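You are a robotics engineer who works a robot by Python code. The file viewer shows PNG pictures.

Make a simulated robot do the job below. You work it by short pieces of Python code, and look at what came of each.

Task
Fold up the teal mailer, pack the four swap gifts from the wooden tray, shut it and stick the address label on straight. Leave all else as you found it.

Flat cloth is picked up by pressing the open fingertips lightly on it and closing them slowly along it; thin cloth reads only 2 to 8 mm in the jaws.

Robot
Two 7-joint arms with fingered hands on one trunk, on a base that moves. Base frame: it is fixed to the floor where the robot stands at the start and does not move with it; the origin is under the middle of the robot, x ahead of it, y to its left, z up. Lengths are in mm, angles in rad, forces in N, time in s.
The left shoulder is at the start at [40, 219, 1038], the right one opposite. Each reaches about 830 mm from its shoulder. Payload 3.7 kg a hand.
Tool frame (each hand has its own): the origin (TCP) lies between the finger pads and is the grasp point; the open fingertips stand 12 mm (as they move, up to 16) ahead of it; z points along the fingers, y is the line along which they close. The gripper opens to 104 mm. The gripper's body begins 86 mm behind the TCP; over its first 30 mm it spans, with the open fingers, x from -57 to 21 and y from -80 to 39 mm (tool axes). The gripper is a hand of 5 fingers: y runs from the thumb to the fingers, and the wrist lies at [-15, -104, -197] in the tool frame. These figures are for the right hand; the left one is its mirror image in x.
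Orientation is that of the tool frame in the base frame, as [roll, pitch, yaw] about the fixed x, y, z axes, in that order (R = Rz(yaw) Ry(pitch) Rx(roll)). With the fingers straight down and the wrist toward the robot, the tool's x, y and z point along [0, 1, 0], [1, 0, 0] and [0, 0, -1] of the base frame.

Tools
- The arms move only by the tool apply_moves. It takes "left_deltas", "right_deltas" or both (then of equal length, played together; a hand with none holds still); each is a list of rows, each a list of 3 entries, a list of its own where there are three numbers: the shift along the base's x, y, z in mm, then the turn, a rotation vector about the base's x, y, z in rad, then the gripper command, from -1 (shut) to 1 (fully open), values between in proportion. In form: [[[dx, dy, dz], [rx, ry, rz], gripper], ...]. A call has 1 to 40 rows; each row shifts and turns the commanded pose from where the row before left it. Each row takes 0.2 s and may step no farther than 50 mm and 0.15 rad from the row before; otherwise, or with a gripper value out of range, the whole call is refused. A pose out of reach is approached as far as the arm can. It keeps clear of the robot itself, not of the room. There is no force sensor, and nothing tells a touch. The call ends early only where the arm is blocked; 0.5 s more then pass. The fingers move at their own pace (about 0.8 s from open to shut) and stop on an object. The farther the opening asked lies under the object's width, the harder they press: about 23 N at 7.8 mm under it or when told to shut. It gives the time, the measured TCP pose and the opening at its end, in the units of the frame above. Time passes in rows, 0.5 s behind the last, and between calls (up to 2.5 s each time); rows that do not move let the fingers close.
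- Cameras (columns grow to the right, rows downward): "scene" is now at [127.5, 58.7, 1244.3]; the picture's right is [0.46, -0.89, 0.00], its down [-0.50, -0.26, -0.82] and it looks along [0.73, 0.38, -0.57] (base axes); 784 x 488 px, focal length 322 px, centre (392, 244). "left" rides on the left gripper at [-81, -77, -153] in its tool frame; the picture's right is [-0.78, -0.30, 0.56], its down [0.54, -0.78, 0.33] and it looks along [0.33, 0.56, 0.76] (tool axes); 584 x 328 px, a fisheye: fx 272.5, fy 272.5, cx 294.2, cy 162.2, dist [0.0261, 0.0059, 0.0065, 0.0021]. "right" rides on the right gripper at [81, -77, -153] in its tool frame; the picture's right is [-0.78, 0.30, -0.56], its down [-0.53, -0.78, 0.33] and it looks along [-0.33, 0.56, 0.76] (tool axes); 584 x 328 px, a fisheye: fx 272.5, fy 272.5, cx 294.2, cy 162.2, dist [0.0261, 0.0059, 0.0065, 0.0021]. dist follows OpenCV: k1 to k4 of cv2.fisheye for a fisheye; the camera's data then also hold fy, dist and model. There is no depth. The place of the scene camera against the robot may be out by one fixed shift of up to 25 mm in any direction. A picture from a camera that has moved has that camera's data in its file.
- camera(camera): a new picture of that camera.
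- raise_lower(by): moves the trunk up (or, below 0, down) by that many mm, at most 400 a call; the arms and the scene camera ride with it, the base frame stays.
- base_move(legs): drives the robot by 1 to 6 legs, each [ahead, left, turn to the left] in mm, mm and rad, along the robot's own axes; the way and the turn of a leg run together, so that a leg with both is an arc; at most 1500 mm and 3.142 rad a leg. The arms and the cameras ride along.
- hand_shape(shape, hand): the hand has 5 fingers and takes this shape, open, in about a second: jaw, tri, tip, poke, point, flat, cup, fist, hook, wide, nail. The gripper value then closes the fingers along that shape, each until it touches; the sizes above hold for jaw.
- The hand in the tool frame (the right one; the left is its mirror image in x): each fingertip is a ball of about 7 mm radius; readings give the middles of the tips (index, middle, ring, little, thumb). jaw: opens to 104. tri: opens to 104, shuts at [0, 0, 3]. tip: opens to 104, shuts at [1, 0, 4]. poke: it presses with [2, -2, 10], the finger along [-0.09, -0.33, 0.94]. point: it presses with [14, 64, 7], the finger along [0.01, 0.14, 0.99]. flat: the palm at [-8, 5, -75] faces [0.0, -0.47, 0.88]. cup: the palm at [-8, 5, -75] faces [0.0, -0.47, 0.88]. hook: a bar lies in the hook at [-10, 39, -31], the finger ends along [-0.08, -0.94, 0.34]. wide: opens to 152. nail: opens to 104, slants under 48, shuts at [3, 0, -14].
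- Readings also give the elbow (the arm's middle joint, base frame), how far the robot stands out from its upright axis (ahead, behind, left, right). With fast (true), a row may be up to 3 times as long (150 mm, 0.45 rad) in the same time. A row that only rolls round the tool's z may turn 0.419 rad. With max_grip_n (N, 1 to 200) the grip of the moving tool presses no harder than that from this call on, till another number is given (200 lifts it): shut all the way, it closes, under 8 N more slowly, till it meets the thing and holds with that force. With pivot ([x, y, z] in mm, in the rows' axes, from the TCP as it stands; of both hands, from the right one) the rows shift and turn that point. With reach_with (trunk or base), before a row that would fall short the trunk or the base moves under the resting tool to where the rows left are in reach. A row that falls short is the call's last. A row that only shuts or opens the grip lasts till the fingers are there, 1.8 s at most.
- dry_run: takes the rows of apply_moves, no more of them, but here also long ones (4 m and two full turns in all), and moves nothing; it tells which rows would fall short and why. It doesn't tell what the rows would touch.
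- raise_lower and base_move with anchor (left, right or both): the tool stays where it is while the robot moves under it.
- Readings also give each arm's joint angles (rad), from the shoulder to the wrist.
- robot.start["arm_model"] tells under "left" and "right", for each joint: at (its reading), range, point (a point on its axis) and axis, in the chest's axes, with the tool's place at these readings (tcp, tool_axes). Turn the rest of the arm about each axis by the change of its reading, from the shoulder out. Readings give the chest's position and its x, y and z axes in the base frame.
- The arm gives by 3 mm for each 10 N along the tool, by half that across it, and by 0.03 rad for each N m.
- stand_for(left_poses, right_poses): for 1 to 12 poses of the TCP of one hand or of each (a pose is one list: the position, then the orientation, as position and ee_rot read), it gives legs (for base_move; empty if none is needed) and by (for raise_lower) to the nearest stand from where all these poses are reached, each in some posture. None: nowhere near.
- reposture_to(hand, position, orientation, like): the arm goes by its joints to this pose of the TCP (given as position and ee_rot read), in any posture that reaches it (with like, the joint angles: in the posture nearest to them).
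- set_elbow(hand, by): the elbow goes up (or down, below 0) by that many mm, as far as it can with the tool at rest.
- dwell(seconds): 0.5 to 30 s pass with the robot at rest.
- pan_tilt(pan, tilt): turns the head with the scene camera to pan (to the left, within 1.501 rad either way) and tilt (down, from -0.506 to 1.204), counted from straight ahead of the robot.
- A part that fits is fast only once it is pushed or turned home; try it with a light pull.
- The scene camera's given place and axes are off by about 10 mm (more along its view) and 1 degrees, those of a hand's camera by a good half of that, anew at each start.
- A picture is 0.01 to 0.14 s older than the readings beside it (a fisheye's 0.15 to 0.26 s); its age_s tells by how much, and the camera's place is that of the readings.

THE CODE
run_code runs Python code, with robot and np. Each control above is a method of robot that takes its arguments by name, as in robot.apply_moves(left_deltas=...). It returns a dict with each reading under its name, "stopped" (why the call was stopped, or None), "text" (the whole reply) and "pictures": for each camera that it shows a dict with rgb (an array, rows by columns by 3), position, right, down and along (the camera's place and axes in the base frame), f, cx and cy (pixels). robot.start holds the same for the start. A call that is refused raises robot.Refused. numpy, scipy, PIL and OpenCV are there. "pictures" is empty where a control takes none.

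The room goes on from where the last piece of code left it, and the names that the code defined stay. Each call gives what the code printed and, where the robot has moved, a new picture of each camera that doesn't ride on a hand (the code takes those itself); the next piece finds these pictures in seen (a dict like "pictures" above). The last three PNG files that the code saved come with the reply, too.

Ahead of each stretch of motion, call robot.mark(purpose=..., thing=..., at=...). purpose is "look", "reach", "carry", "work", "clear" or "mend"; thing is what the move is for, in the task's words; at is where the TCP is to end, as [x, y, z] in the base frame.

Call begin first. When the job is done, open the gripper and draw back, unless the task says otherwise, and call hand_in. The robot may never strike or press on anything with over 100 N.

Request:
begin()

```text
The code runs in /workdir/runs/start0.
time_s: 0.0
left_position: [297.5, 419.6, 1099.6]
left_ee_rot: [-3.141, 0.004, 1.573]
left_gripper_width: 103.6
left_shape: jaw
left_fingertips: [[-6.2, 58.3, 3.8], [11.2, 58.8, 3.9], [28.3, 59.5, 0.3], [42.8, 57.0, -19.1], [0.3, -58.8, 2.0]]
left_joint angles: [0.838, 1.923, -0.061, 1.97, 1.944, -1.562, 0.354]
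left_elbow: [-25.8, 516.6, 1125.1]
right_position: [360.4, 14.2, 1050.0]
right_ee_rot: [-3.138, 0.0, 1.571]
right_gripper_width: 103.5
right_shape: jaw
right_fingertips: [[6.5, 58.8, 2.6], [-11.4, 58.4, 4.0], [-28.0, 59.7, 0.3], [-42.9, 56.7, -19.0], [-0.3, -58.9, 2.1]]
right_joint angles: [2.255, 0.305, -1.482, 1.974, -1.497, 1.648, -1.468]
right_elbow: [279.0, -296.1, 1233.8]
trunk travel left (down, up): [-275.0, 196.0]
robot x, y, heading: [-1.9, -2.1, -0.004]
stands out: [436.0, 410.0, 592.0, 349.0]
chest position: [0.2, 2.2, 1037.2]
chest axes: [[1.0, 0.0, 0.0], [0.0, 1.0, -0.0019], [0.0, 0.0019, 1.0]]
head pan, tilt: [0.482, 0.6]
at 0 s; pictures: scene
```

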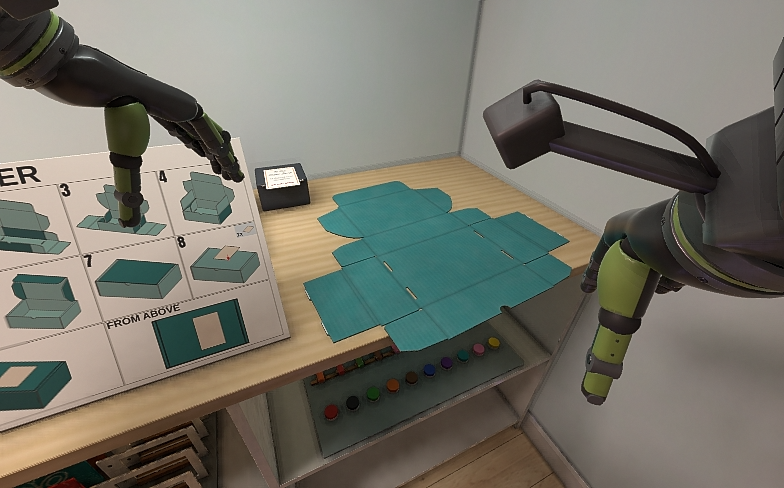

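```python
import numpy as np, cv2, json
from PIL import Image
print(robot.start.keys())
for k,v in robot.start.items():
    if k not in('pictures','text'): print(k, v)
p=robot.start['pictures']['scene']
print({k:v for k,v in p.items() if k!='rgb'})
for c in ['left','right']:
    r=robot.camera(camera=c)
    q=r['pictures'][c]
    print({k:v for k,v in q.items() if k!='rgb'})
    Image.fromarray(q['rgb']).resize((1168,656),Image.LANCZOS).save(c+'.png')
Image.fromarray(p['rgb']).resize((1568,976),Image.LANCZOS).save('s0.png')
```

```text
dict_keys(['stopped', 'text', 'time_s', 'left_position', 'left_ee_rot', 'left_gripper_width', 'left_shape', 'left_fingertips', 'left_joint angles', 'left_elbow', 'right_position', 'right_ee_rot', 'right_gripper_width', 'right_shape', 'right_fingertips', 'right_joint angles', 'right_elbow', 'trunk travel left (down, up)', 'robot x, y, heading', 'stands out', 'chest position', 'chest axes', 'head pan, tilt', 'pictures', 'arm_model'])
stopped None
time_s 0.0
left_position [297.5, 419.6, 1099.6]
left_ee_rot [-3.141, 0.004, 1.573]
left_gripper_width 103.6
left_shape jaw
left_fingertips [[-6.2, 58.3, 3.8], [11.2, 58.8, 3.9], [28.3, 59.5, 0.3], [42.8, 57.0, -19.1], [0.3, -58.8, 2.0]]
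left_joint angles [0.838, 1.923, -0.061, 1.97, 1.944, -1.562, 0.354]
left_elbow [-25.8, 516.6, 1125.1]
right_position [360.4, 14.2, 1050.0]
right_ee_rot [-3.138, 0.0, 1.571]
right_gripper_width 103.5
right_shape jaw
right_fingertips [[6.5, 58.8, 2.6], [-11.4, 58.4, 4.0], [-28.0, 59.7, 0.3], [-42.9, 56.7, -19.0], [-0.3, -58.9, 2.1]]
right_joint angles [2.255, 0.305, -1.482, 1.974, -1.497, 1.648, -1.468]
right_elbow [279.0, -296.1, 1233.8]
trunk travel left (down, up) [-275.0, 196.0]
robot x, y, heading [-1.9, -2.1, -0.004]
stands out [436.0, 410.0, 592.0, 349.0]
chest position [0.2, 2.2, 1037.2]
chest axes [[1.0, 0.0, 0.0], [0.0, 1.0, -0.0019], [0.0, 0.0019, 1.0]]
head pan, tilt [0.482, 0.6]
arm_model {'left': {'at': [0.83811, 1.92405, -0.06074, 1.9703, 1.94499, -1.5612, 0.35483], 'range': [[-1.15192, 2.96706], [-0.40143, 2.56563], [-2.56563, 2.56563], [0.03491, 2.51327], [-2.86234, 2.86234], [-2.00713, 2.00713], [-3.00197, 3.00197]], 'point': [[40.1, 148.7, 0.9], [40.1, 217.2, 1.0], [15.6, 306.4, 23.2], [-27.3, 515.1, 89.0], [44.1, 500.0, 151.1], [194.3, 431.0, 262.1], [227.4, 431.0, 218.2]], 'axis': [[0.0, -1.0, -0.0019], [0.6689, -0.0014, 0.7433], [0.2572, -0.9378, -0.2332], [0.6555, 0.3466, -0.671], [-0.7542, 0.3466, -0.5577], [-0.2762, -0.938, -0.2095], [-0.6029, -0.0007, 0.7978]], 'slides': [False, False, False, False, False, False, False], 'tcp': [299.0, 416.1, 65.0], 'tool_axes': [[-0.0011, 1.0, 0.0], [1.0, 0.0011, 0.0014], [0.0014, 0.0, -1.0]]}, 'right': {'at': [2.25444, 0.30631, -1.48144, 1.97467, -1.49679, 1.64846, -1.46712], 'range': [[-1.15192, 2.96706], [-0.40143, 2.56563], [-2.56563, 2.56563], [0.03491, 2.51327], [-2.86234, 2.86234], [-2.00713, 2.00713], [-3.00197, 3.00197]], 'point': [[40.1, -152.6, 0.3], [40.1, -221.1, 0.2], [110.4, -249.9, 57.4], [278.1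, -298.1, 196.2], [281.0, -203.3, 209.6], [255.5, -5.8, 210.3], [288.5, -5.7, 166.3]], 'axis': [[0.0, -1.0, -0.0019], [0.6316, 0.0015, -0.7753], [0.7392, -0.3026, 0.6017], [-0.65, -0.0865, 0.755], [-0.1283, 0.9917, 0.0032], [-0.7951, -0.101, -0.5981], [0.601, 0.0021, -0.7993]], 'slides': [False, False, False, False, False, False, False], 'tcp': [359.7, 9.7, 13.0], 'tool_axes': [[0.0007, 1.0, 0.0032], [1.0, -0.0007, -0.0011], [-0.0011, 0.0032, -1.0]]}}
{'position': array([ 127.5,   58.7, 1244.3]), 'right': array([ 0.464 , -0.8858,  0.0017]), 'down': array([-0.501 , -0.264 , -0.8242]), 'along': array([ 0.7306,  0.3816, -0.5663]), 'f': 322.1, 'cx': 392.0, 'cy': 244.0, 'age_s': 0.02}
{'position': array([ 222.9,  338.8, 1253.5]), 'right': array([-0.2952, -0.7781, -0.5545]), 'down': array([-0.777 ,  0.5332, -0.3345]), 'along': array([ 0.5559,  0.3321, -0.7621]), 'f': 272.5, 'cx': 294.2, 'cy': 162.2, 'fy': 272.5, 'dist': array([0.0261, 0.0059, 0.0065, 0.0021]), 'model': 'fisheye', 'age_s': 0.185}
{'position': array([ 283.4,   94.3, 1203.8]), 'right': array([ 0.2963, -0.7762,  0.5565]), 'down': array([-0.7775, -0.5344, -0.3315]), 'along': array([ 0.5547, -0.3344, -0.7619]), 'f': 272.5, 'cx': 294.2, 'cy': 162.2, 'fy': 272.5, 'dist': array([0.0261, 0.0059, 0.0065, 0.0021]), 'model': 'fisheye', 'age_s': 0.191}
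at 0 s; pictures: left.png, right.png, s0.png
```

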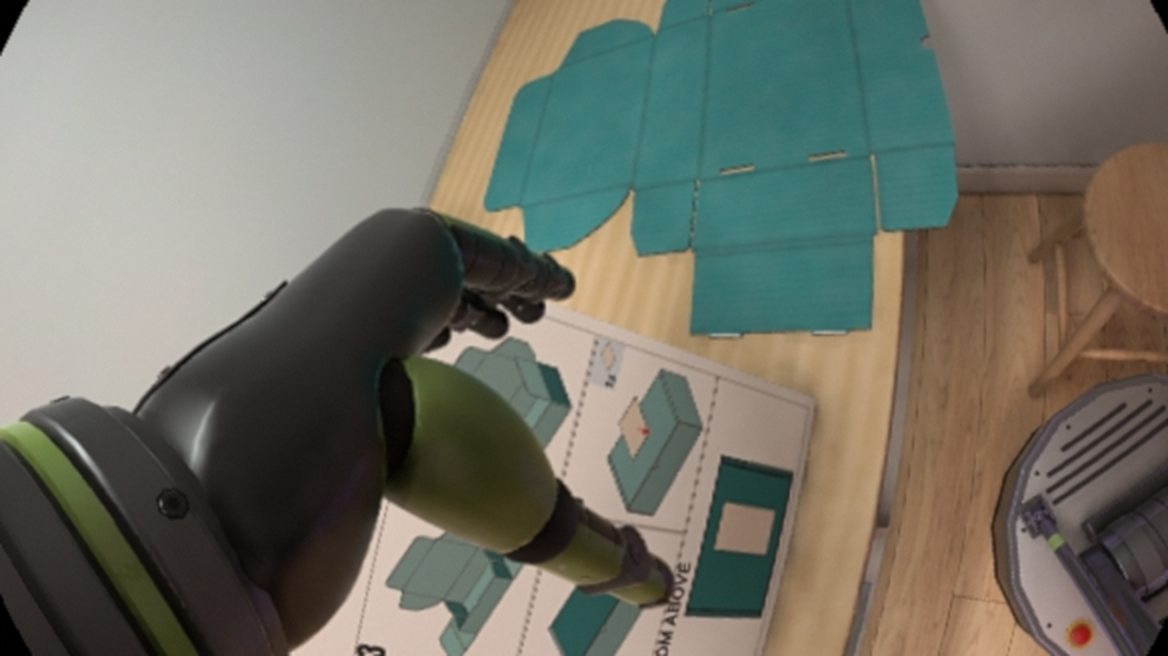

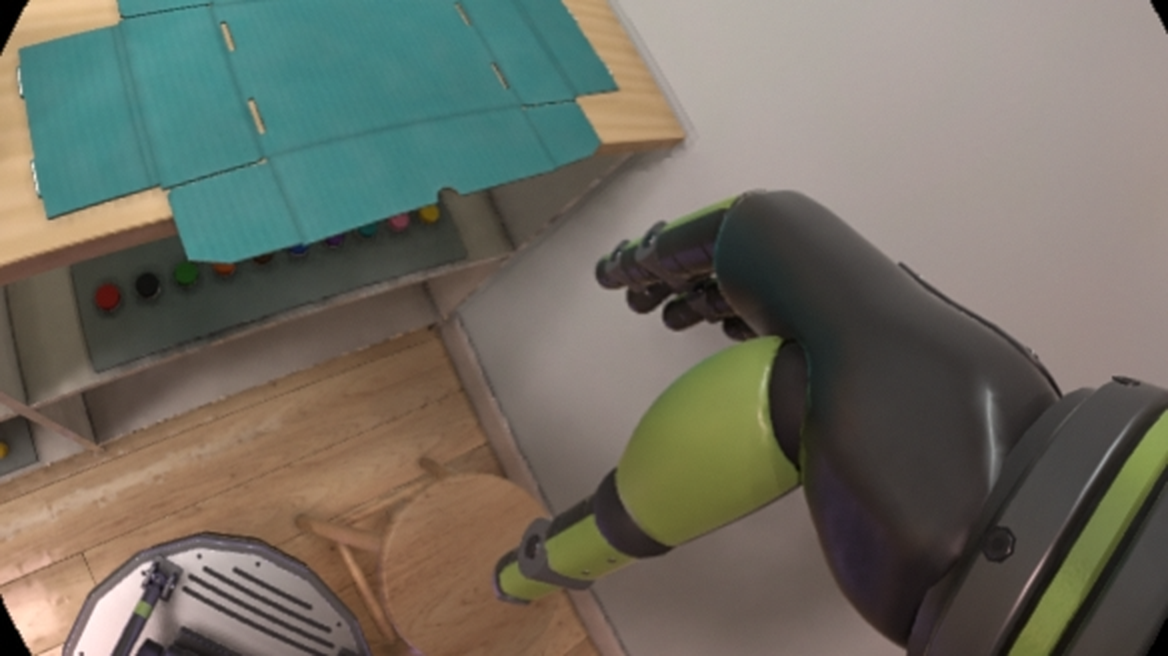

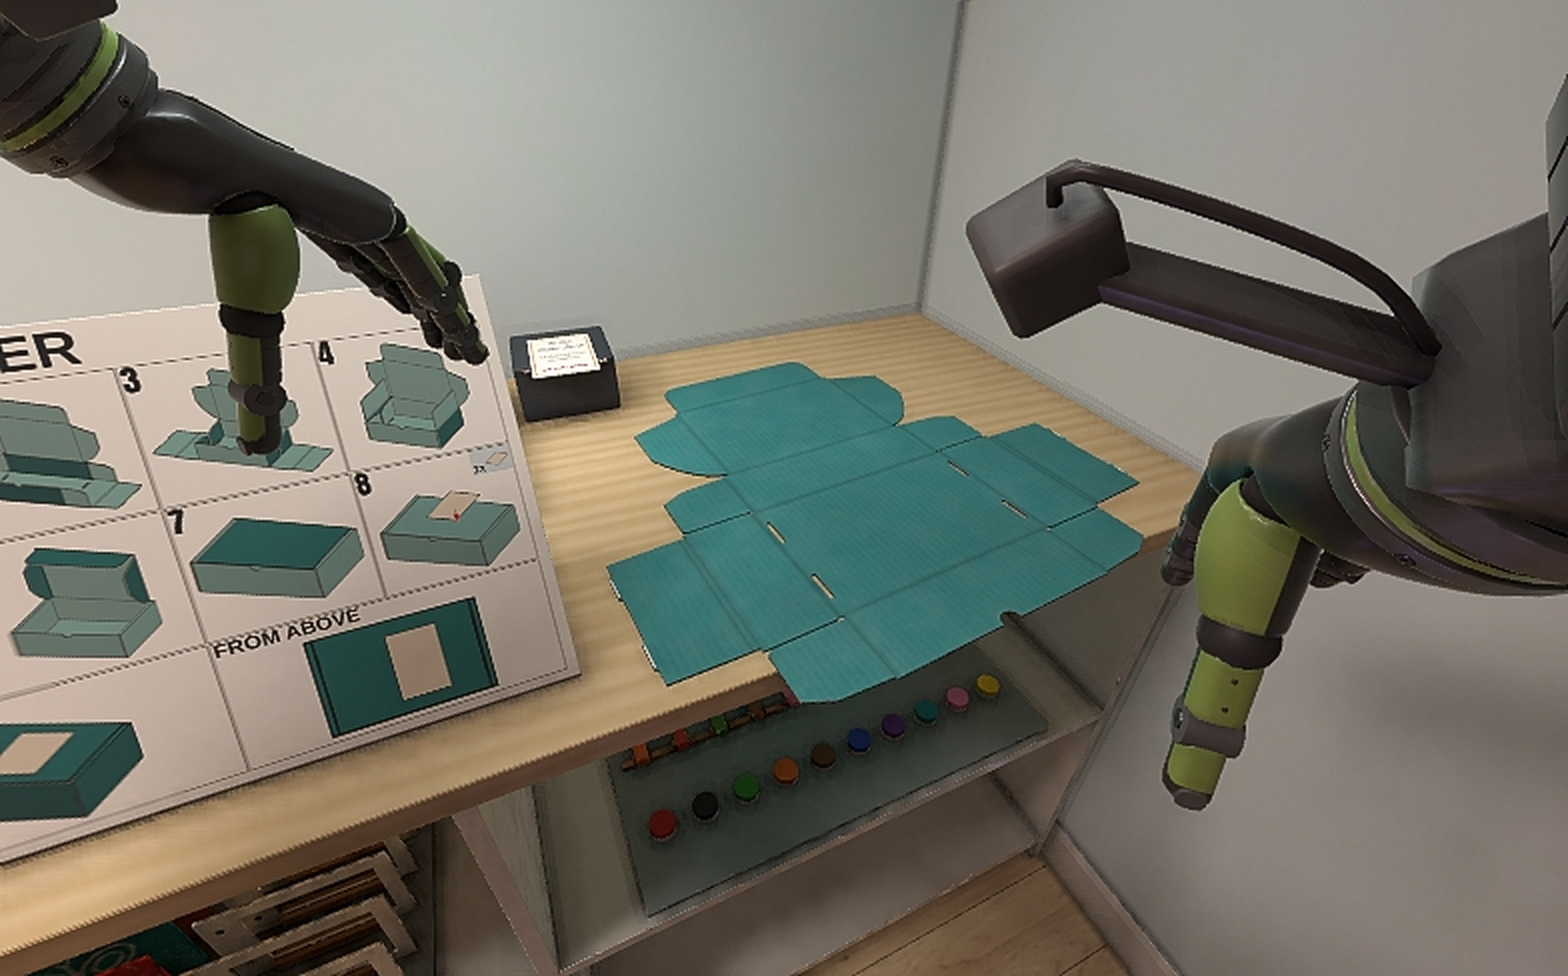

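```python
S0=robot.start['pictures']['scene']
L0=robot.camera(camera='left')['pictures']['left']; R0=robot.camera(camera='right')['pictures']['right']
def save(p,name,s=2,box=None):
    im=Image.fromarray(p['rgb'])
    if box: im=im.crop(box)
    im.resize((int(im.width*s),int(im.height*s)),Image.LANCZOS).save(name)
robot.mark(purpose='look',thing='instruction card and wooden tray',at=[297,420,1100])
r=robot.pan_tilt(pan=1.15,tilt=0.6)
print(r['text'])
S1=robot.camera(camera='scene')['pictures']['scene']
save(S1,'s1.png')
```

```text
time_s: 1.4
left_position: [297.8, 419.8, 1099.5]
left_ee_rot: [-3.141, 0.005, 1.573]
left_gripper_width: 103.6
left_shape: jaw
left_fingertips: [[-6.2, 58.3, 3.8], [11.2, 58.8, 3.9], [28.3, 59.5, 0.3], [42.8, 57.0, -19.1], [0.3, -58.8, 2.0]]
left_joint angles: [0.838, 1.923, -0.061, 1.969, 1.944, -1.56, 0.354]
left_elbow: [-25.8, 516.6, 1125.1]
right_position: [360.2, 14.1, 1049.8]
right_ee_rot: [-3.138, 0.001, 1.571]
right_gripper_width: 103.5
right_shape: jaw
right_fingertips: [[6.5, 58.8, 2.6], [-11.4, 58.4, 4.0], [-28.0, 59.7, 0.3], [-42.9, 56.7, -19.0], [-0.3, -58.9, 2.1]]
right_joint angles: [2.255, 0.305, -1.482, 1.976, -1.497, 1.649, -1.466]
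right_elbow: [279.0, -296.1, 1233.8]
trunk travel left (down, up): [-275.0, 196.0]
robot x, y, heading: [-1.9, -2.1, -0.004]
stands out: [436.0, 410.0, 592.0, 349.0]
chest position: [0.1, 2.3, 1037.2]
chest axes: [[1.0, 0.0, 0.0001], [0.0, 1.0, -0.0019], [-0.0001, 0.0019, 1.0]]
head pan, tilt: [1.148, 0.6]
at 1 s; pictures: scene, s1.png
```

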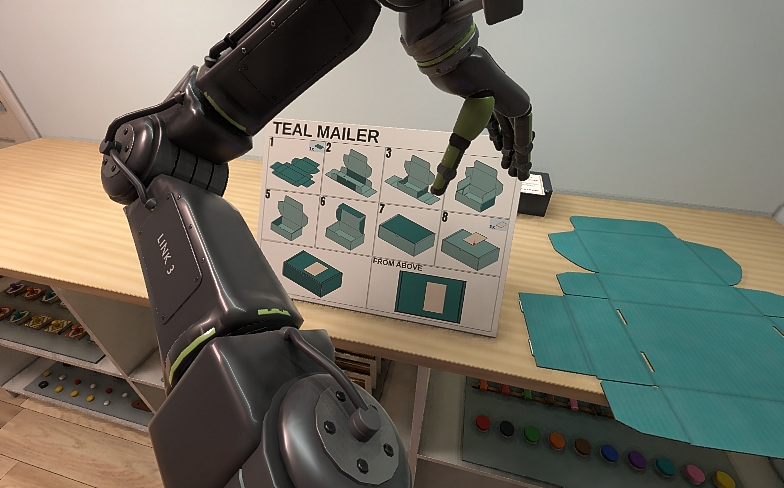

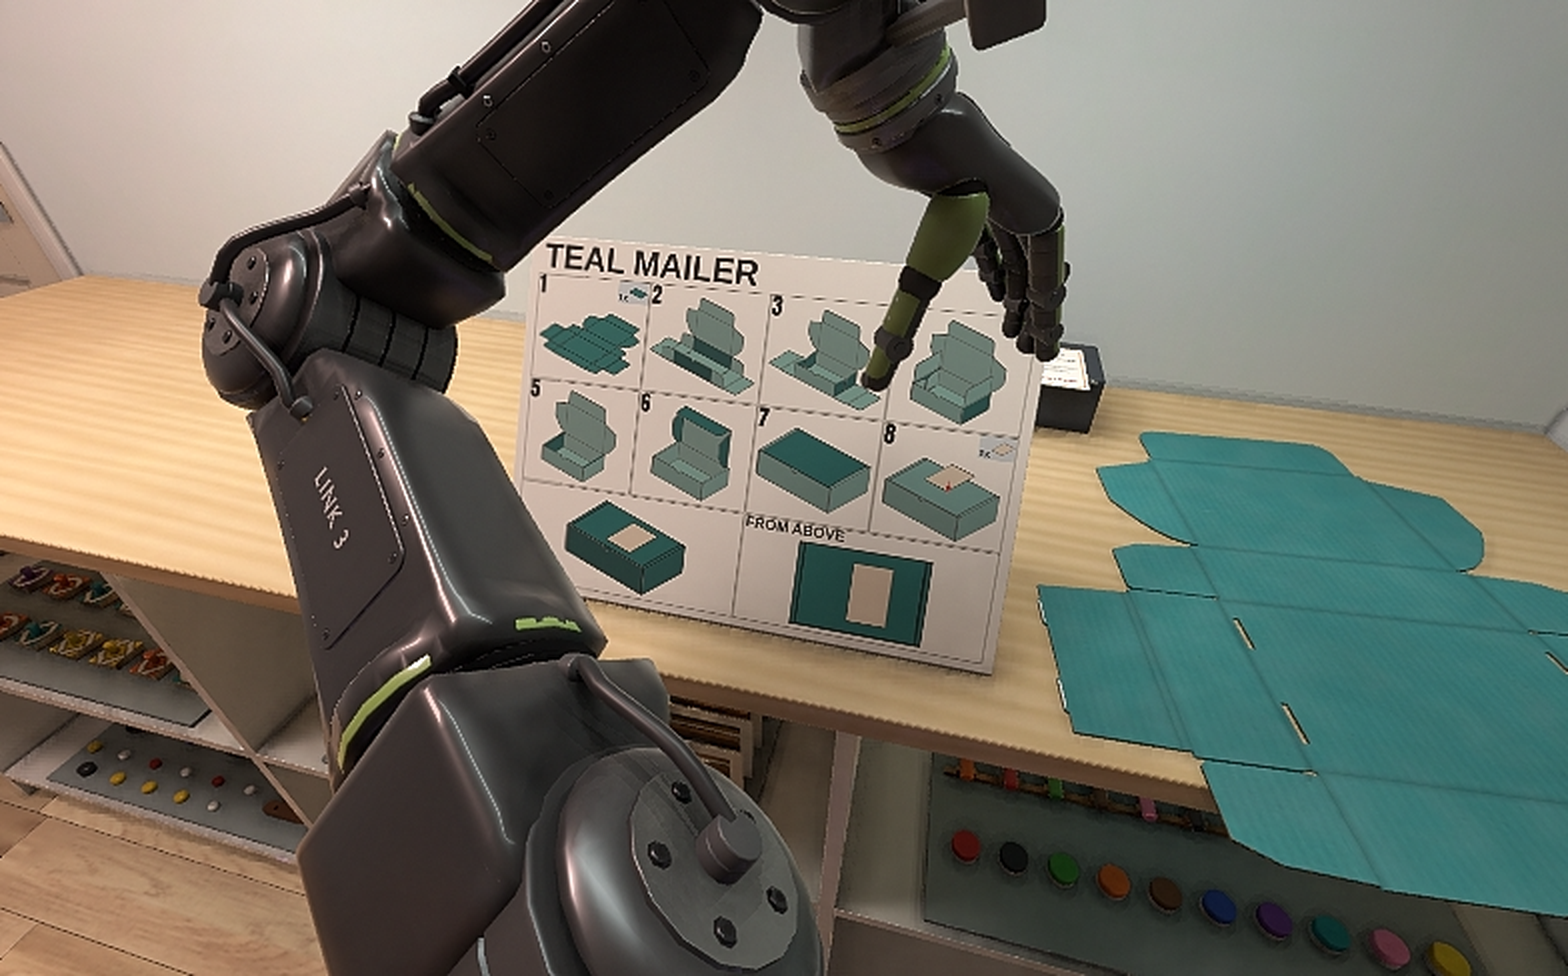

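```python
ims=[robot.camera(camera='scene')['pictures']['scene']['rgb'].astype(float) for i in range(6)]
avg=np.mean(ims,0).astype(np.uint8)
im=Image.fromarray(avg).crop((255,110,530,345)); im.resize((275*6,235*6),Image.BICUBIC).save('card.png')
save(S0,'card0.png',5,(0,130,300,430))
```

```text
at 1 s; pictures: card.png, card0.png
```

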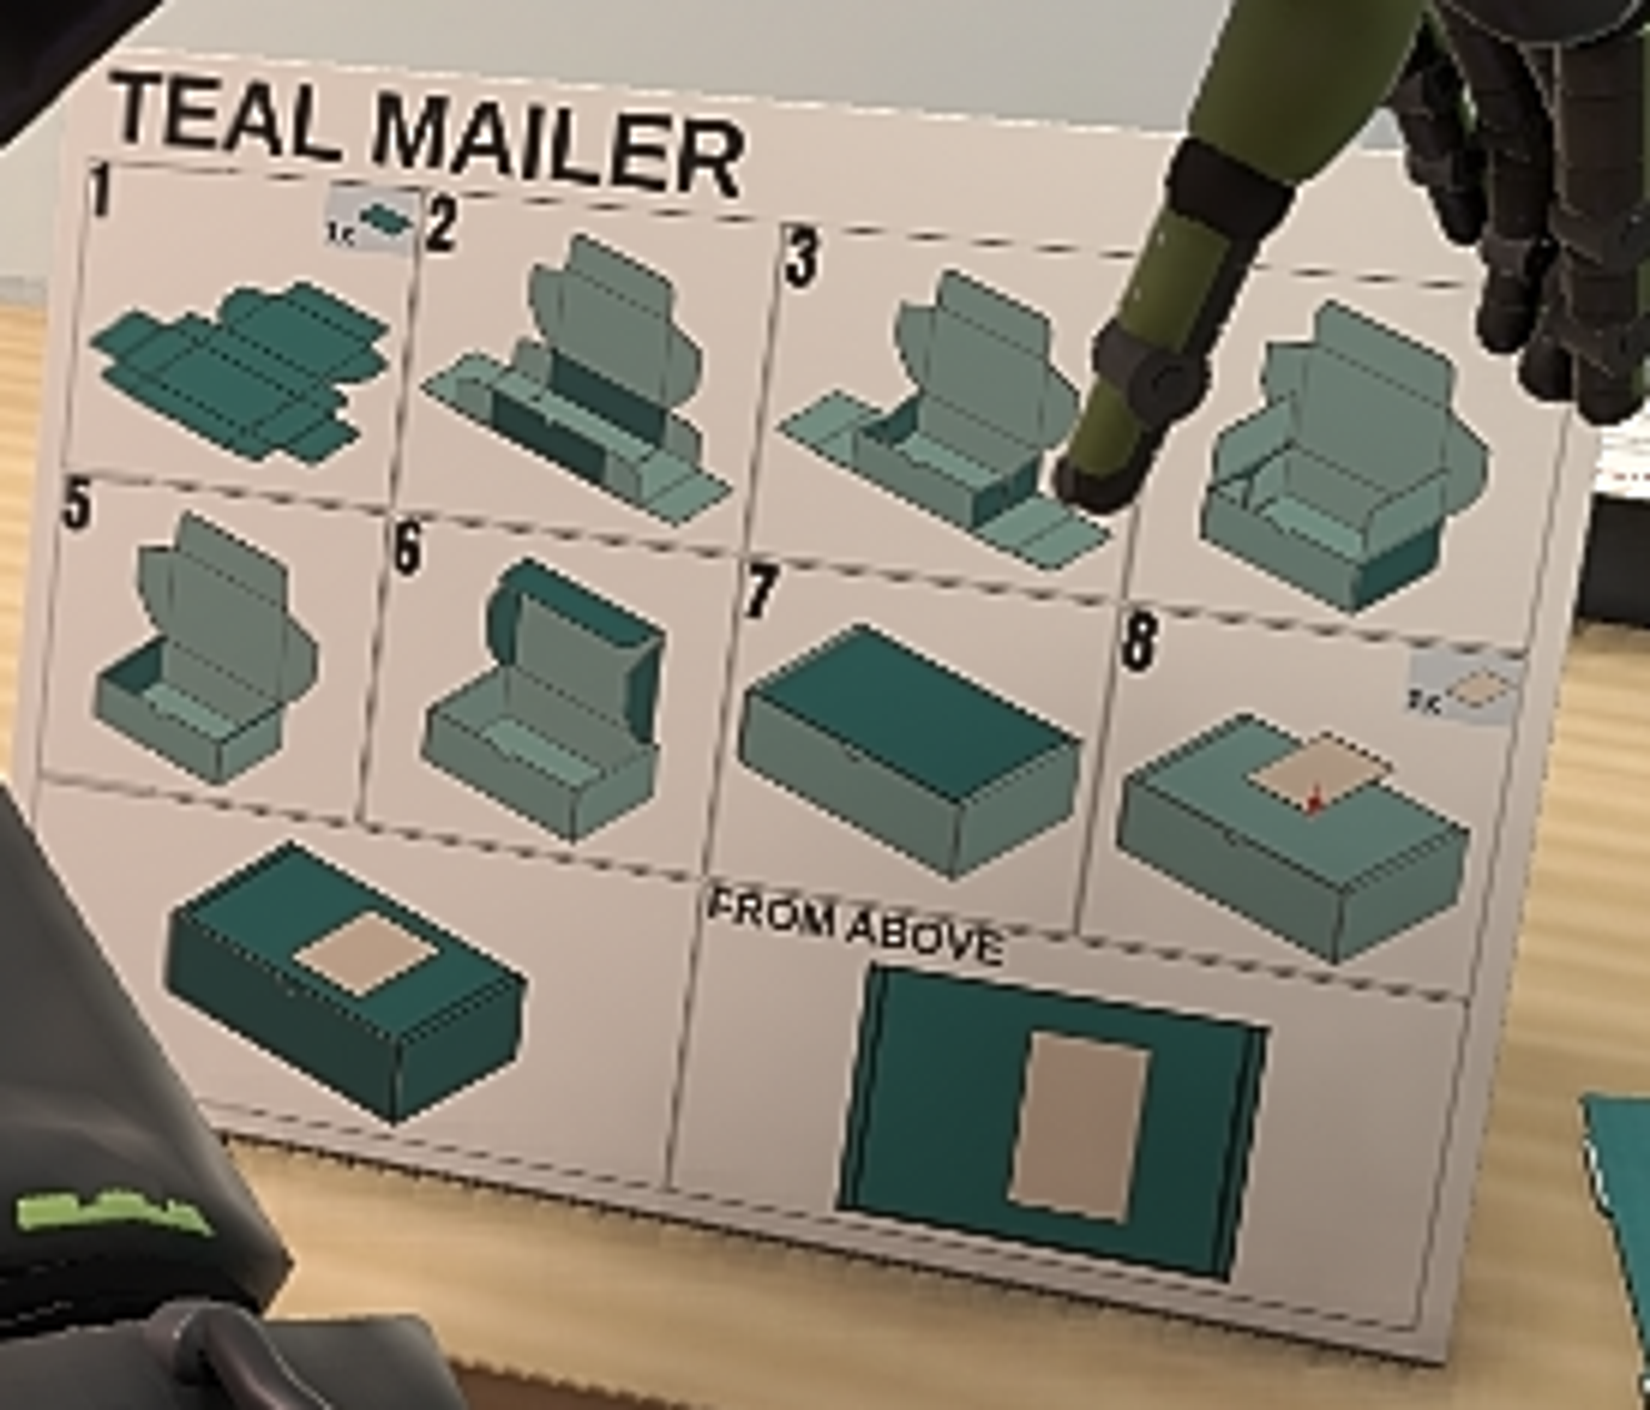

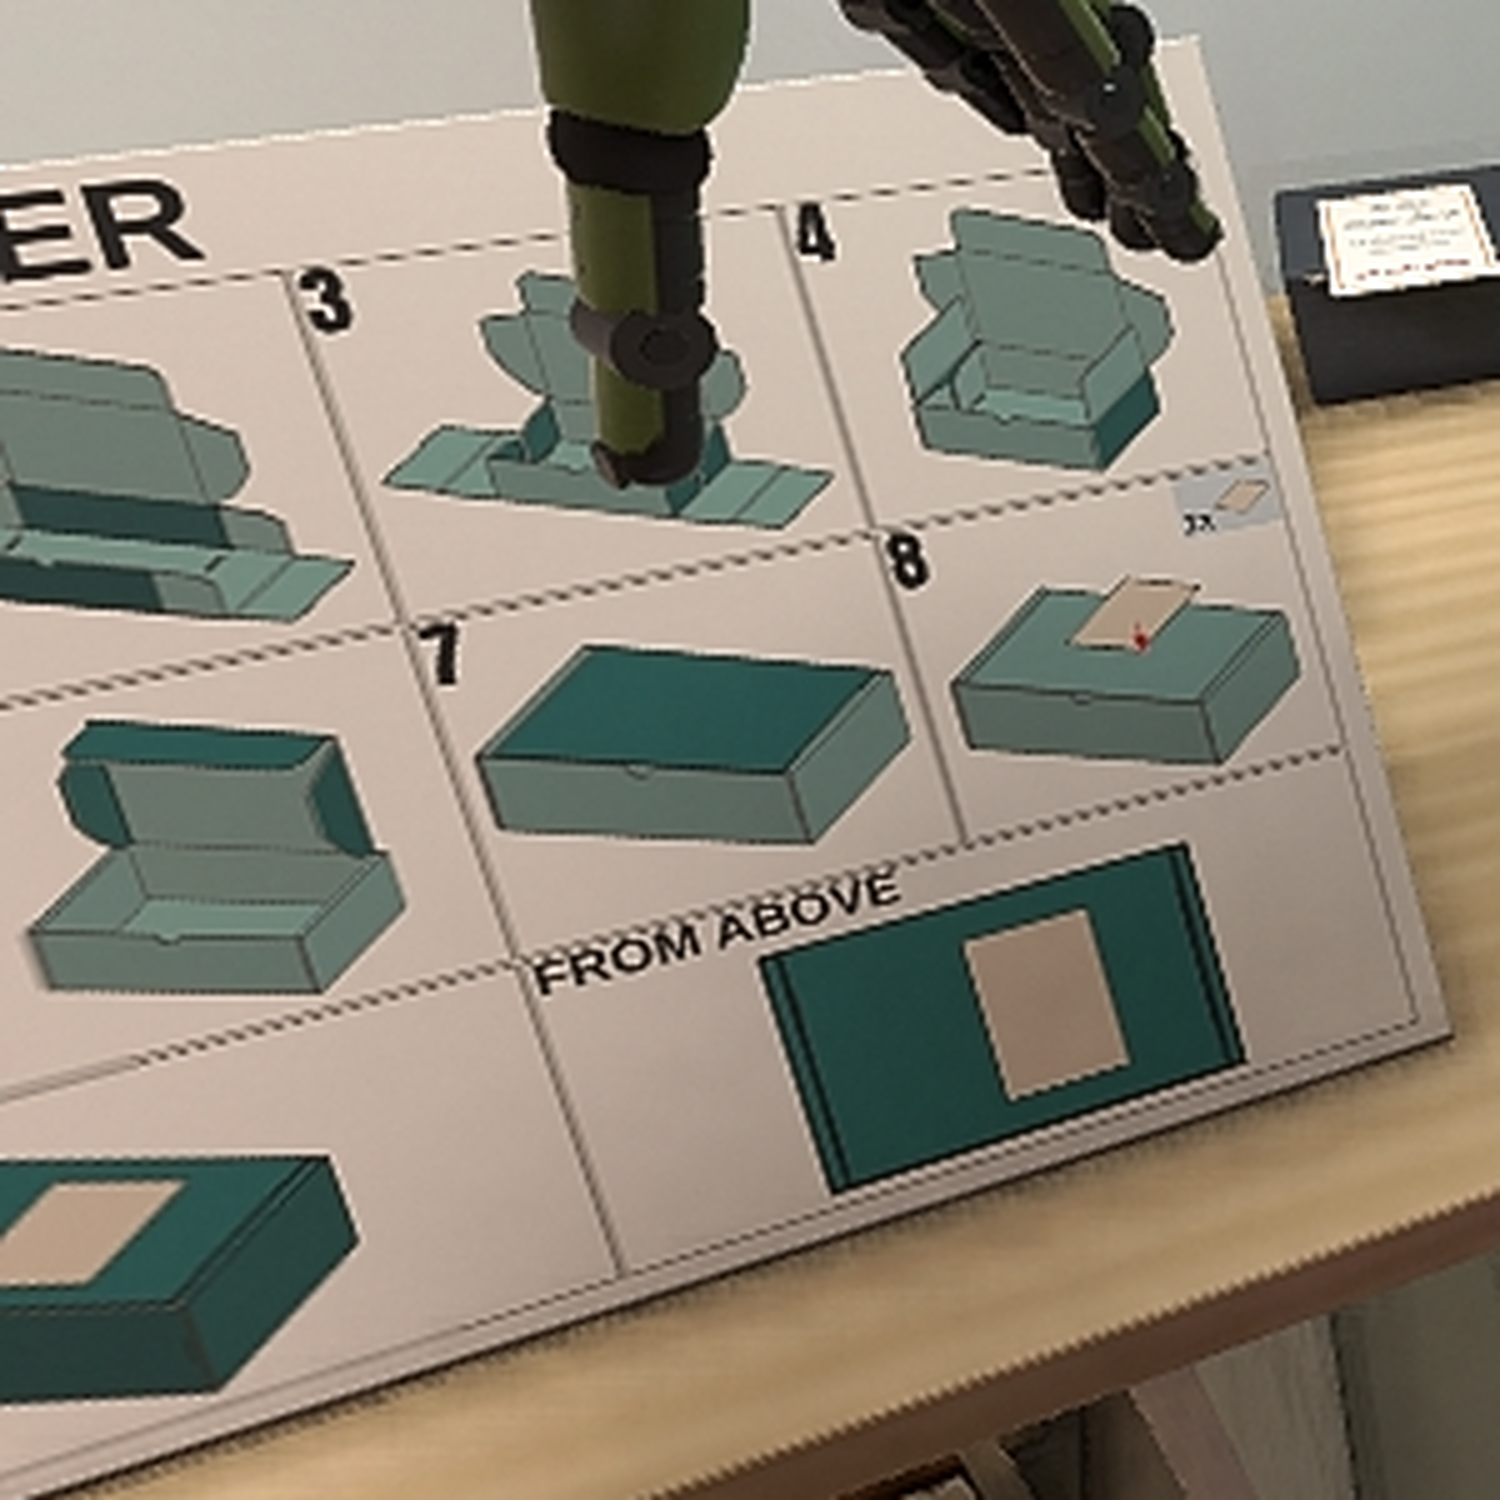

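```python
from scipy.spatial.transform import Rotation as Rot
def isfish(p): return 'dist' in p and p.get('model')=='fisheye'
def ray(p,u,v):
    x=(u-p['cx'])/p['f']; y=(v-p['cy'])/p.get('fy',p['f'])
    if isfish(p):
        td=np.hypot(x,y); k=p['dist']; t=td
        for i in range(20): t=td/(1+k[0]*t**2+k[1]*t**4+k[2]*t**6+k[3]*t**8)
        s=np.sin(t)/max(td,1e-9); d=np.array([x*s,y*s,np.cos(t)])
    else: d=np.array([x,y,1.]); d/=np.linalg.norm(d)
    return d[0]*np.array(p['right'])+d[1]*np.array(p['down'])+d[2]*np.array(p['along'])
def proj(p,X):
    X=np.asarray(X,float); d=X-np.array(p['position'])
    x=d@np.array(p['right']); y=d@np.array(p['down']); z=d@np.array(p['along'])
    if isfish(p):
        rr=np.hypot(x,y); t=np.arctan2(rr,z); k=p['dist']
        td=t*(1+k[0]*t**2+k[1]*t**4+k[2]*t**6+k[3]*t**8); s=td/np.maximum(rr,1e-9)
        return np.stack([p['cx']+p['f']*x*s,p['cy']+p['fy']*y*s],-1)
    return np.stack([p['cx']+p['f']*x/z,p['cy']+p['f']*y/z],-1)
def onz(p,u,v,z):
    d=ray(p,u,v); o=np.array(p['position']); return o+d*(z-o[2])/d[2]
def tri(obs):
    A=np.zeros((3,3)); b=np.zeros(3)
    for p,u,v in obs:
        d=ray(p,u,v); M=np.eye(3)-np.outer(d,d); A+=M; b+=M@np.array(p['position'])
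    X=np.linalg.solve(A,b)
    return X,[np.round(proj(p,X)-[u,v],1) for p,u,v in obs]
np.set_printoptions(precision=1,suppress=True,linewidth=160)
# slots centres (coords from 2x pictures)
def h(p,u,v): return (p,(u+.5)/2-.5,(v+.5)/2-.5)
print(tri([h(S0,776,533),h(L0,737,170),h(R0,227,36),h(S1,1243,634)]))
print(tri([h(S0,823,586),h(L0,828,157),h(R0,256,116),h(S1,1295,724)]))
print(tri([h(S0,668,685),h(L0,872,330),h(R0,48,218),h(S1,1075,733)]))
print(tri([h(S0,608,567),h(L0,692,333),h(R0,20,50),h(S1,1038,587)]))
print(tri([h(S0,1138,482),h(R0,618,90)]))
print(tri([h(S0,1010,612),h(R0,447,188),h(L0,922,43)]))
def ortho(p,z,x0,x1,y0,y1,s=2):
    xs=np.arange(x1,x0,-1/s); ys=np.arange(y1,y0,-1/s)
    Y,X=np.meshgrid(ys,xs); P=np.stack([X,Y,np.full_like(X,z)],-1)
    uv=proj(p,P.reshape(-1,3)).reshape(X.shape+(2,)).astype(np.float32)
    return cv2.remap(p['rgb'],uv[...,0],uv[...,1],cv2.INTER_CUBIC)
```

```text
(array([566.1, 309. , 851.6]), [array([-5.3, -3.2]), array([ 2.8, -1.2]), array([8.7, 9.9]), array([-6.1, -8.7])])
(array([521.1, 236.2, 848.6]), [array([-5.5, -3.1]), array([ 2.1, -0.9]), array([ 9.7, 10.1]), array([-7.4, -9.6])])
(array([365.7, 293.5, 852.9]), [array([-6.9, -4.5]), array([ 3.3, -3.3]), array([12.5, 10.6]), array([-7.4, -9.4])])
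(array([444.2, 417.1, 858.3]), [array([-5.7, -3.7]), array([ 4. , -2.9]), array([ 9.7, 10.2]), array([-5. , -7.8])])
(array([1279.1,  -54.5,  589.6]), [array([-2.2,  1.2]), array([ 1.9, -0.3])])
(array([574. ,  85. , 844.1]), [array([-7.9, -5. ]), array([6.7, 7.3]), array([-0.6,  0.6])])
at 1 s; pictures: none, as the robot has not moved
```

```python
import time
from PIL import ImageDraw
def zoom(p,box,s,name,pts=None,grid=20,lines=None,gamma=1.0):
    rgb=p['rgb'] if isinstance(p,dict) else p
    if gamma!=1: rgb=(255*(rgb/255.)**gamma).astype(np.uint8)
    im=Image.fromarray(rgb).crop(box); im=im.resize((int(im.width*s),int(im.height*s)),Image.BICUBIC)
    d=ImageDraw.Draw(im)
    T=lambda u,v:((u-box[0]+.5)*s-.5,(v-box[1]+.5)*s-.5)
    if grid:
        for u in range(-(-box[0]//grid)*grid,box[2],grid):
            x,_=T(u,0); d.line([(x,0),(x,8)],fill=(255,0,0)); d.text((x+2,8),str(u),fill=(255,0,0))
            for v in range(-(-box[1]//grid)*grid,box[3],grid):
                x,y=T(u,v); d.ellipse([x-1,y-1,x+1,y+1],fill=(255,0,0))
        for v in range(-(-box[1]//grid)*grid,box[3],grid):
            _,y=T(0,v); d.line([(0,y),(8,y)],fill=(255,0,0)); d.text((10,y-5),str(v),fill=(255,0,0))
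    if pts is not None:
        for u,v in pts:
            x,y=T(u,v); d.line([(x-5,y),(x+5,y)],fill=(255,255,0)); d.line([(x,y-5),(x,y+5)],fill=(255,255,0))
    if lines is not None:
        for L in lines: d.line([T(u,v) for u,v in L],fill=(255,60,255))
    im.save(name)
zoom(S0,(290,170,590,360),5,'a.png')
zoom(L0,(230,0,490,180),6,'b.png')
zoom(R0,(0,0,350,140),4.5,'c.png')
```

```text
at 1 s; pictures: a.png, b.png, c.png
```

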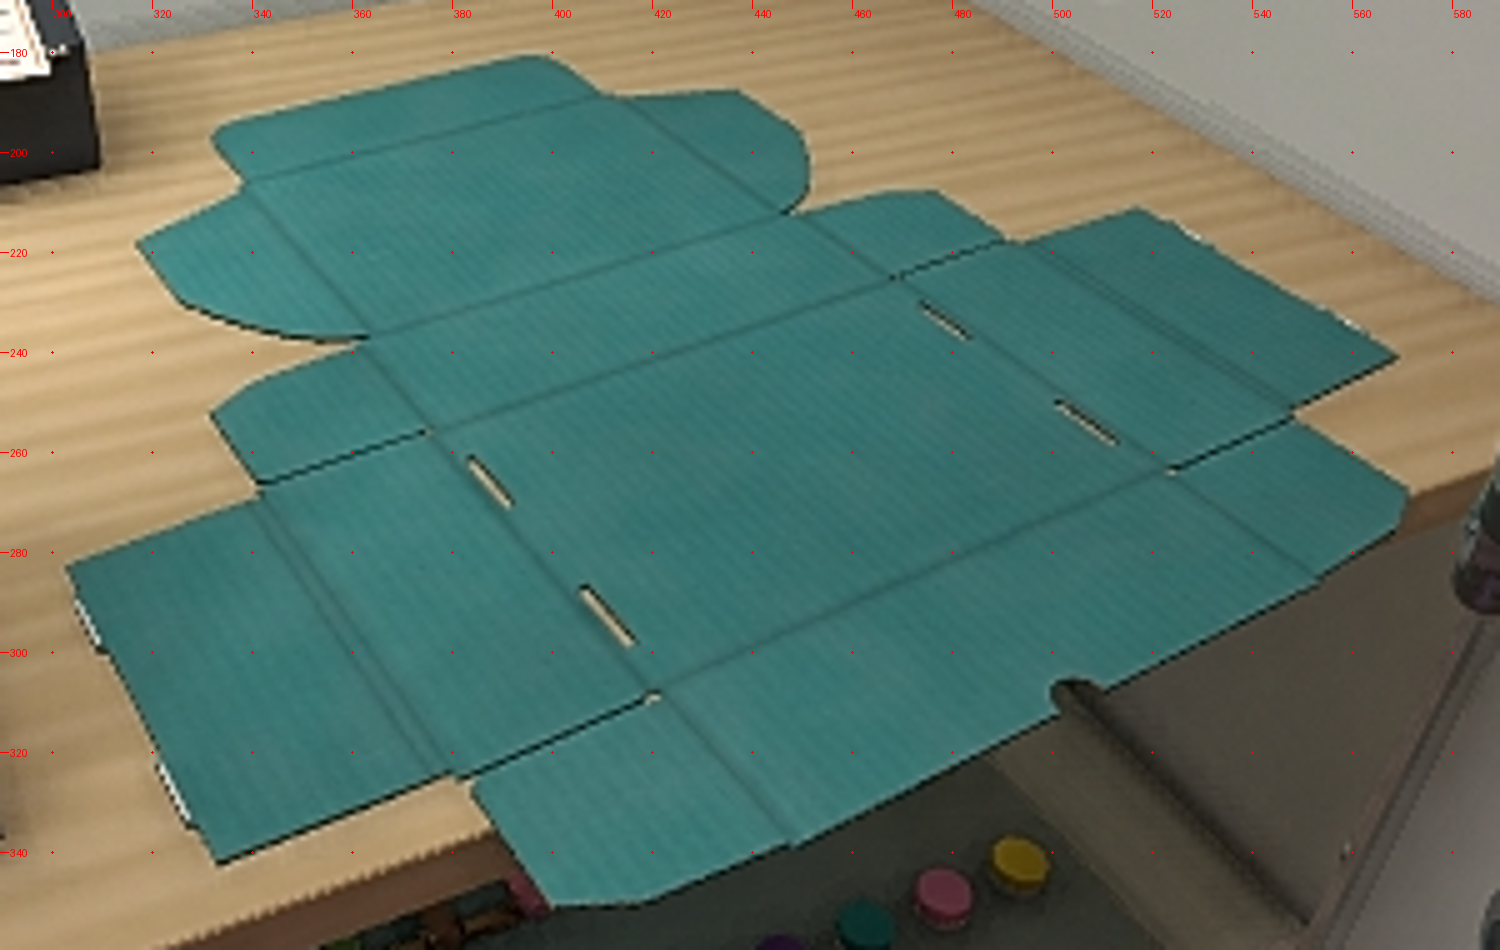

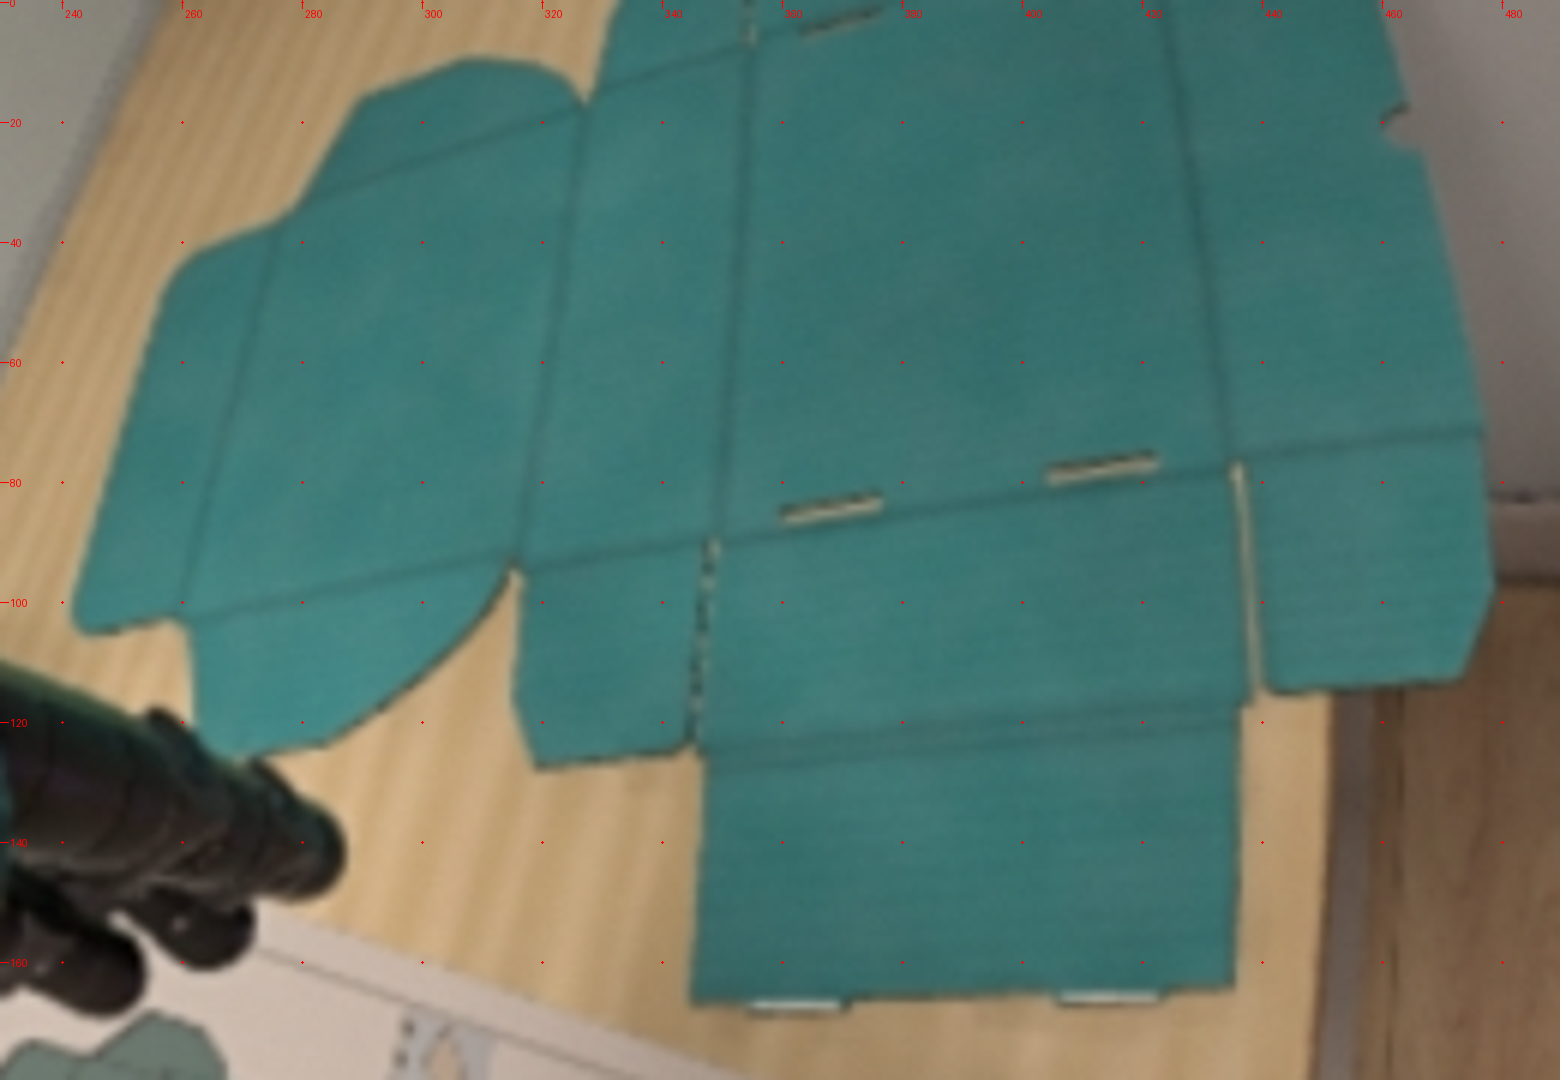

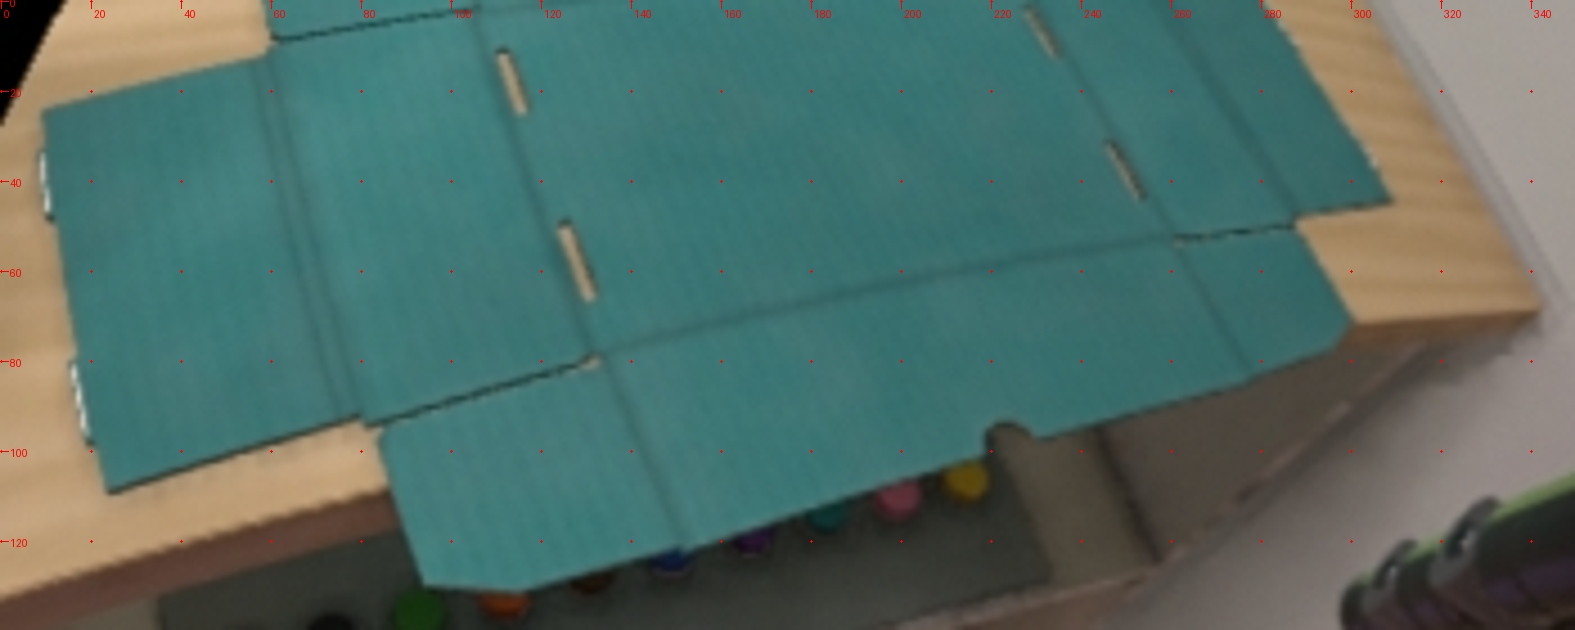

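```python
def Rm(rpy): return Rot.from_euler('xyz',rpy).as_matrix()
def tips(st,h):
    return np.array(st[h+'_position'])+np.array(st[h+'_fingertips'])@Rm(st[h+'_ee_rot']).T
st0=robot.start; st1=r if 'left_position' in r else None
S1a=dict(S1); S1a['rgb']=avg
zoom(S1a,(500,170,784,480),4.5,'a.png')
def mosaic(files,name,horizontal=True):
    ims=[Image.open(f) for f in files]
    W=sum(i.width for i in ims) if horizontal else max(i.width for i in ims)
    H=max(i.height for i in ims) if horizontal else sum(i.height for i in ims)
    o=Image.new('RGB',(W,H)); x=0
    for i in ims:
        o.paste(i,(x,0) if horizontal else (0,x)); x+=i.width if horizontal else i.height
    o.save(name)
zoom(S0,(100,140,260,240),5,'t1.png',pts=proj(S0,tips(st0,'left')),gamma=.6)
zoom(S0,(570,260,690,420),5,'t2.png',pts=proj(S0,tips(st0,'right')),gamma=.6)
mosaic(['t1.png','t2.png'],'b.png')
zoom(S1a,(420,130,545,210),5,'t1.png',pts=proj(S1,tips(st1,'left')),gamma=.6)
zoom(L0,(200,110,350,320),3.5,'t2.png',pts=proj(L0,tips(st0,'left')),gamma=.6)
zoom(R0,(235,110,385,320),3.5,'t3.png',pts=proj(R0,tips(st0,'right')),gamma=.6)
mosaic(['t1.png','t2.png','t3.png'],'c.png')
for p,s,hh in[(S0,st0,'left'),(S0,st0,'right'),(S1,st1,'left'),(L0,st0,'left'),(R0,st0,'right')]: print(proj(p,tips(s,hh)).tolist())
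```

```text
[[218.06060098505682, 172.5822786202334], [208.74279636536272, 170.03037613734682], [199.0469568374177, 164.6864843719095], [183.91299202527793, 147.96339897856666], [105.72421707701432, 211.85347504847655]]
[[567.1082961523168, 271.3595056525538], [587.3620700318075, 278.37295168239166], [608.9293759877872, 279.9741728189048], [637.3584664062076, 270.2071177988655], [566.9370916695306, 369.795868408588]]
[[501.31959407857744, 165.12192601731303], [492.70811815819246, 160.75826102262977], [485.3341494516384, 154.00556645574056], [479.3355772569963, 136.69926729628065], [416.9117342886472, 176.92446120931885]]
[[281.8674602718565, 148.9208780972048], [265.83947194341386, 160.14248562683588], [248.12266447222913, 168.9670945441333], [220.2776861809241, 173.21195684721184], [324.6768123941149, 297.0373845506016]]
[[306.8511459299547, 144.4201140298143], [322.06607557849793, 157.40385873765047], [339.5453344311118, 165.29524528167968], [367.41496348530677, 170.09559542201794], [263.62306615068945, 292.7099167764062]]
at 1 s; pictures: t2.png, t3.png, c.png
```

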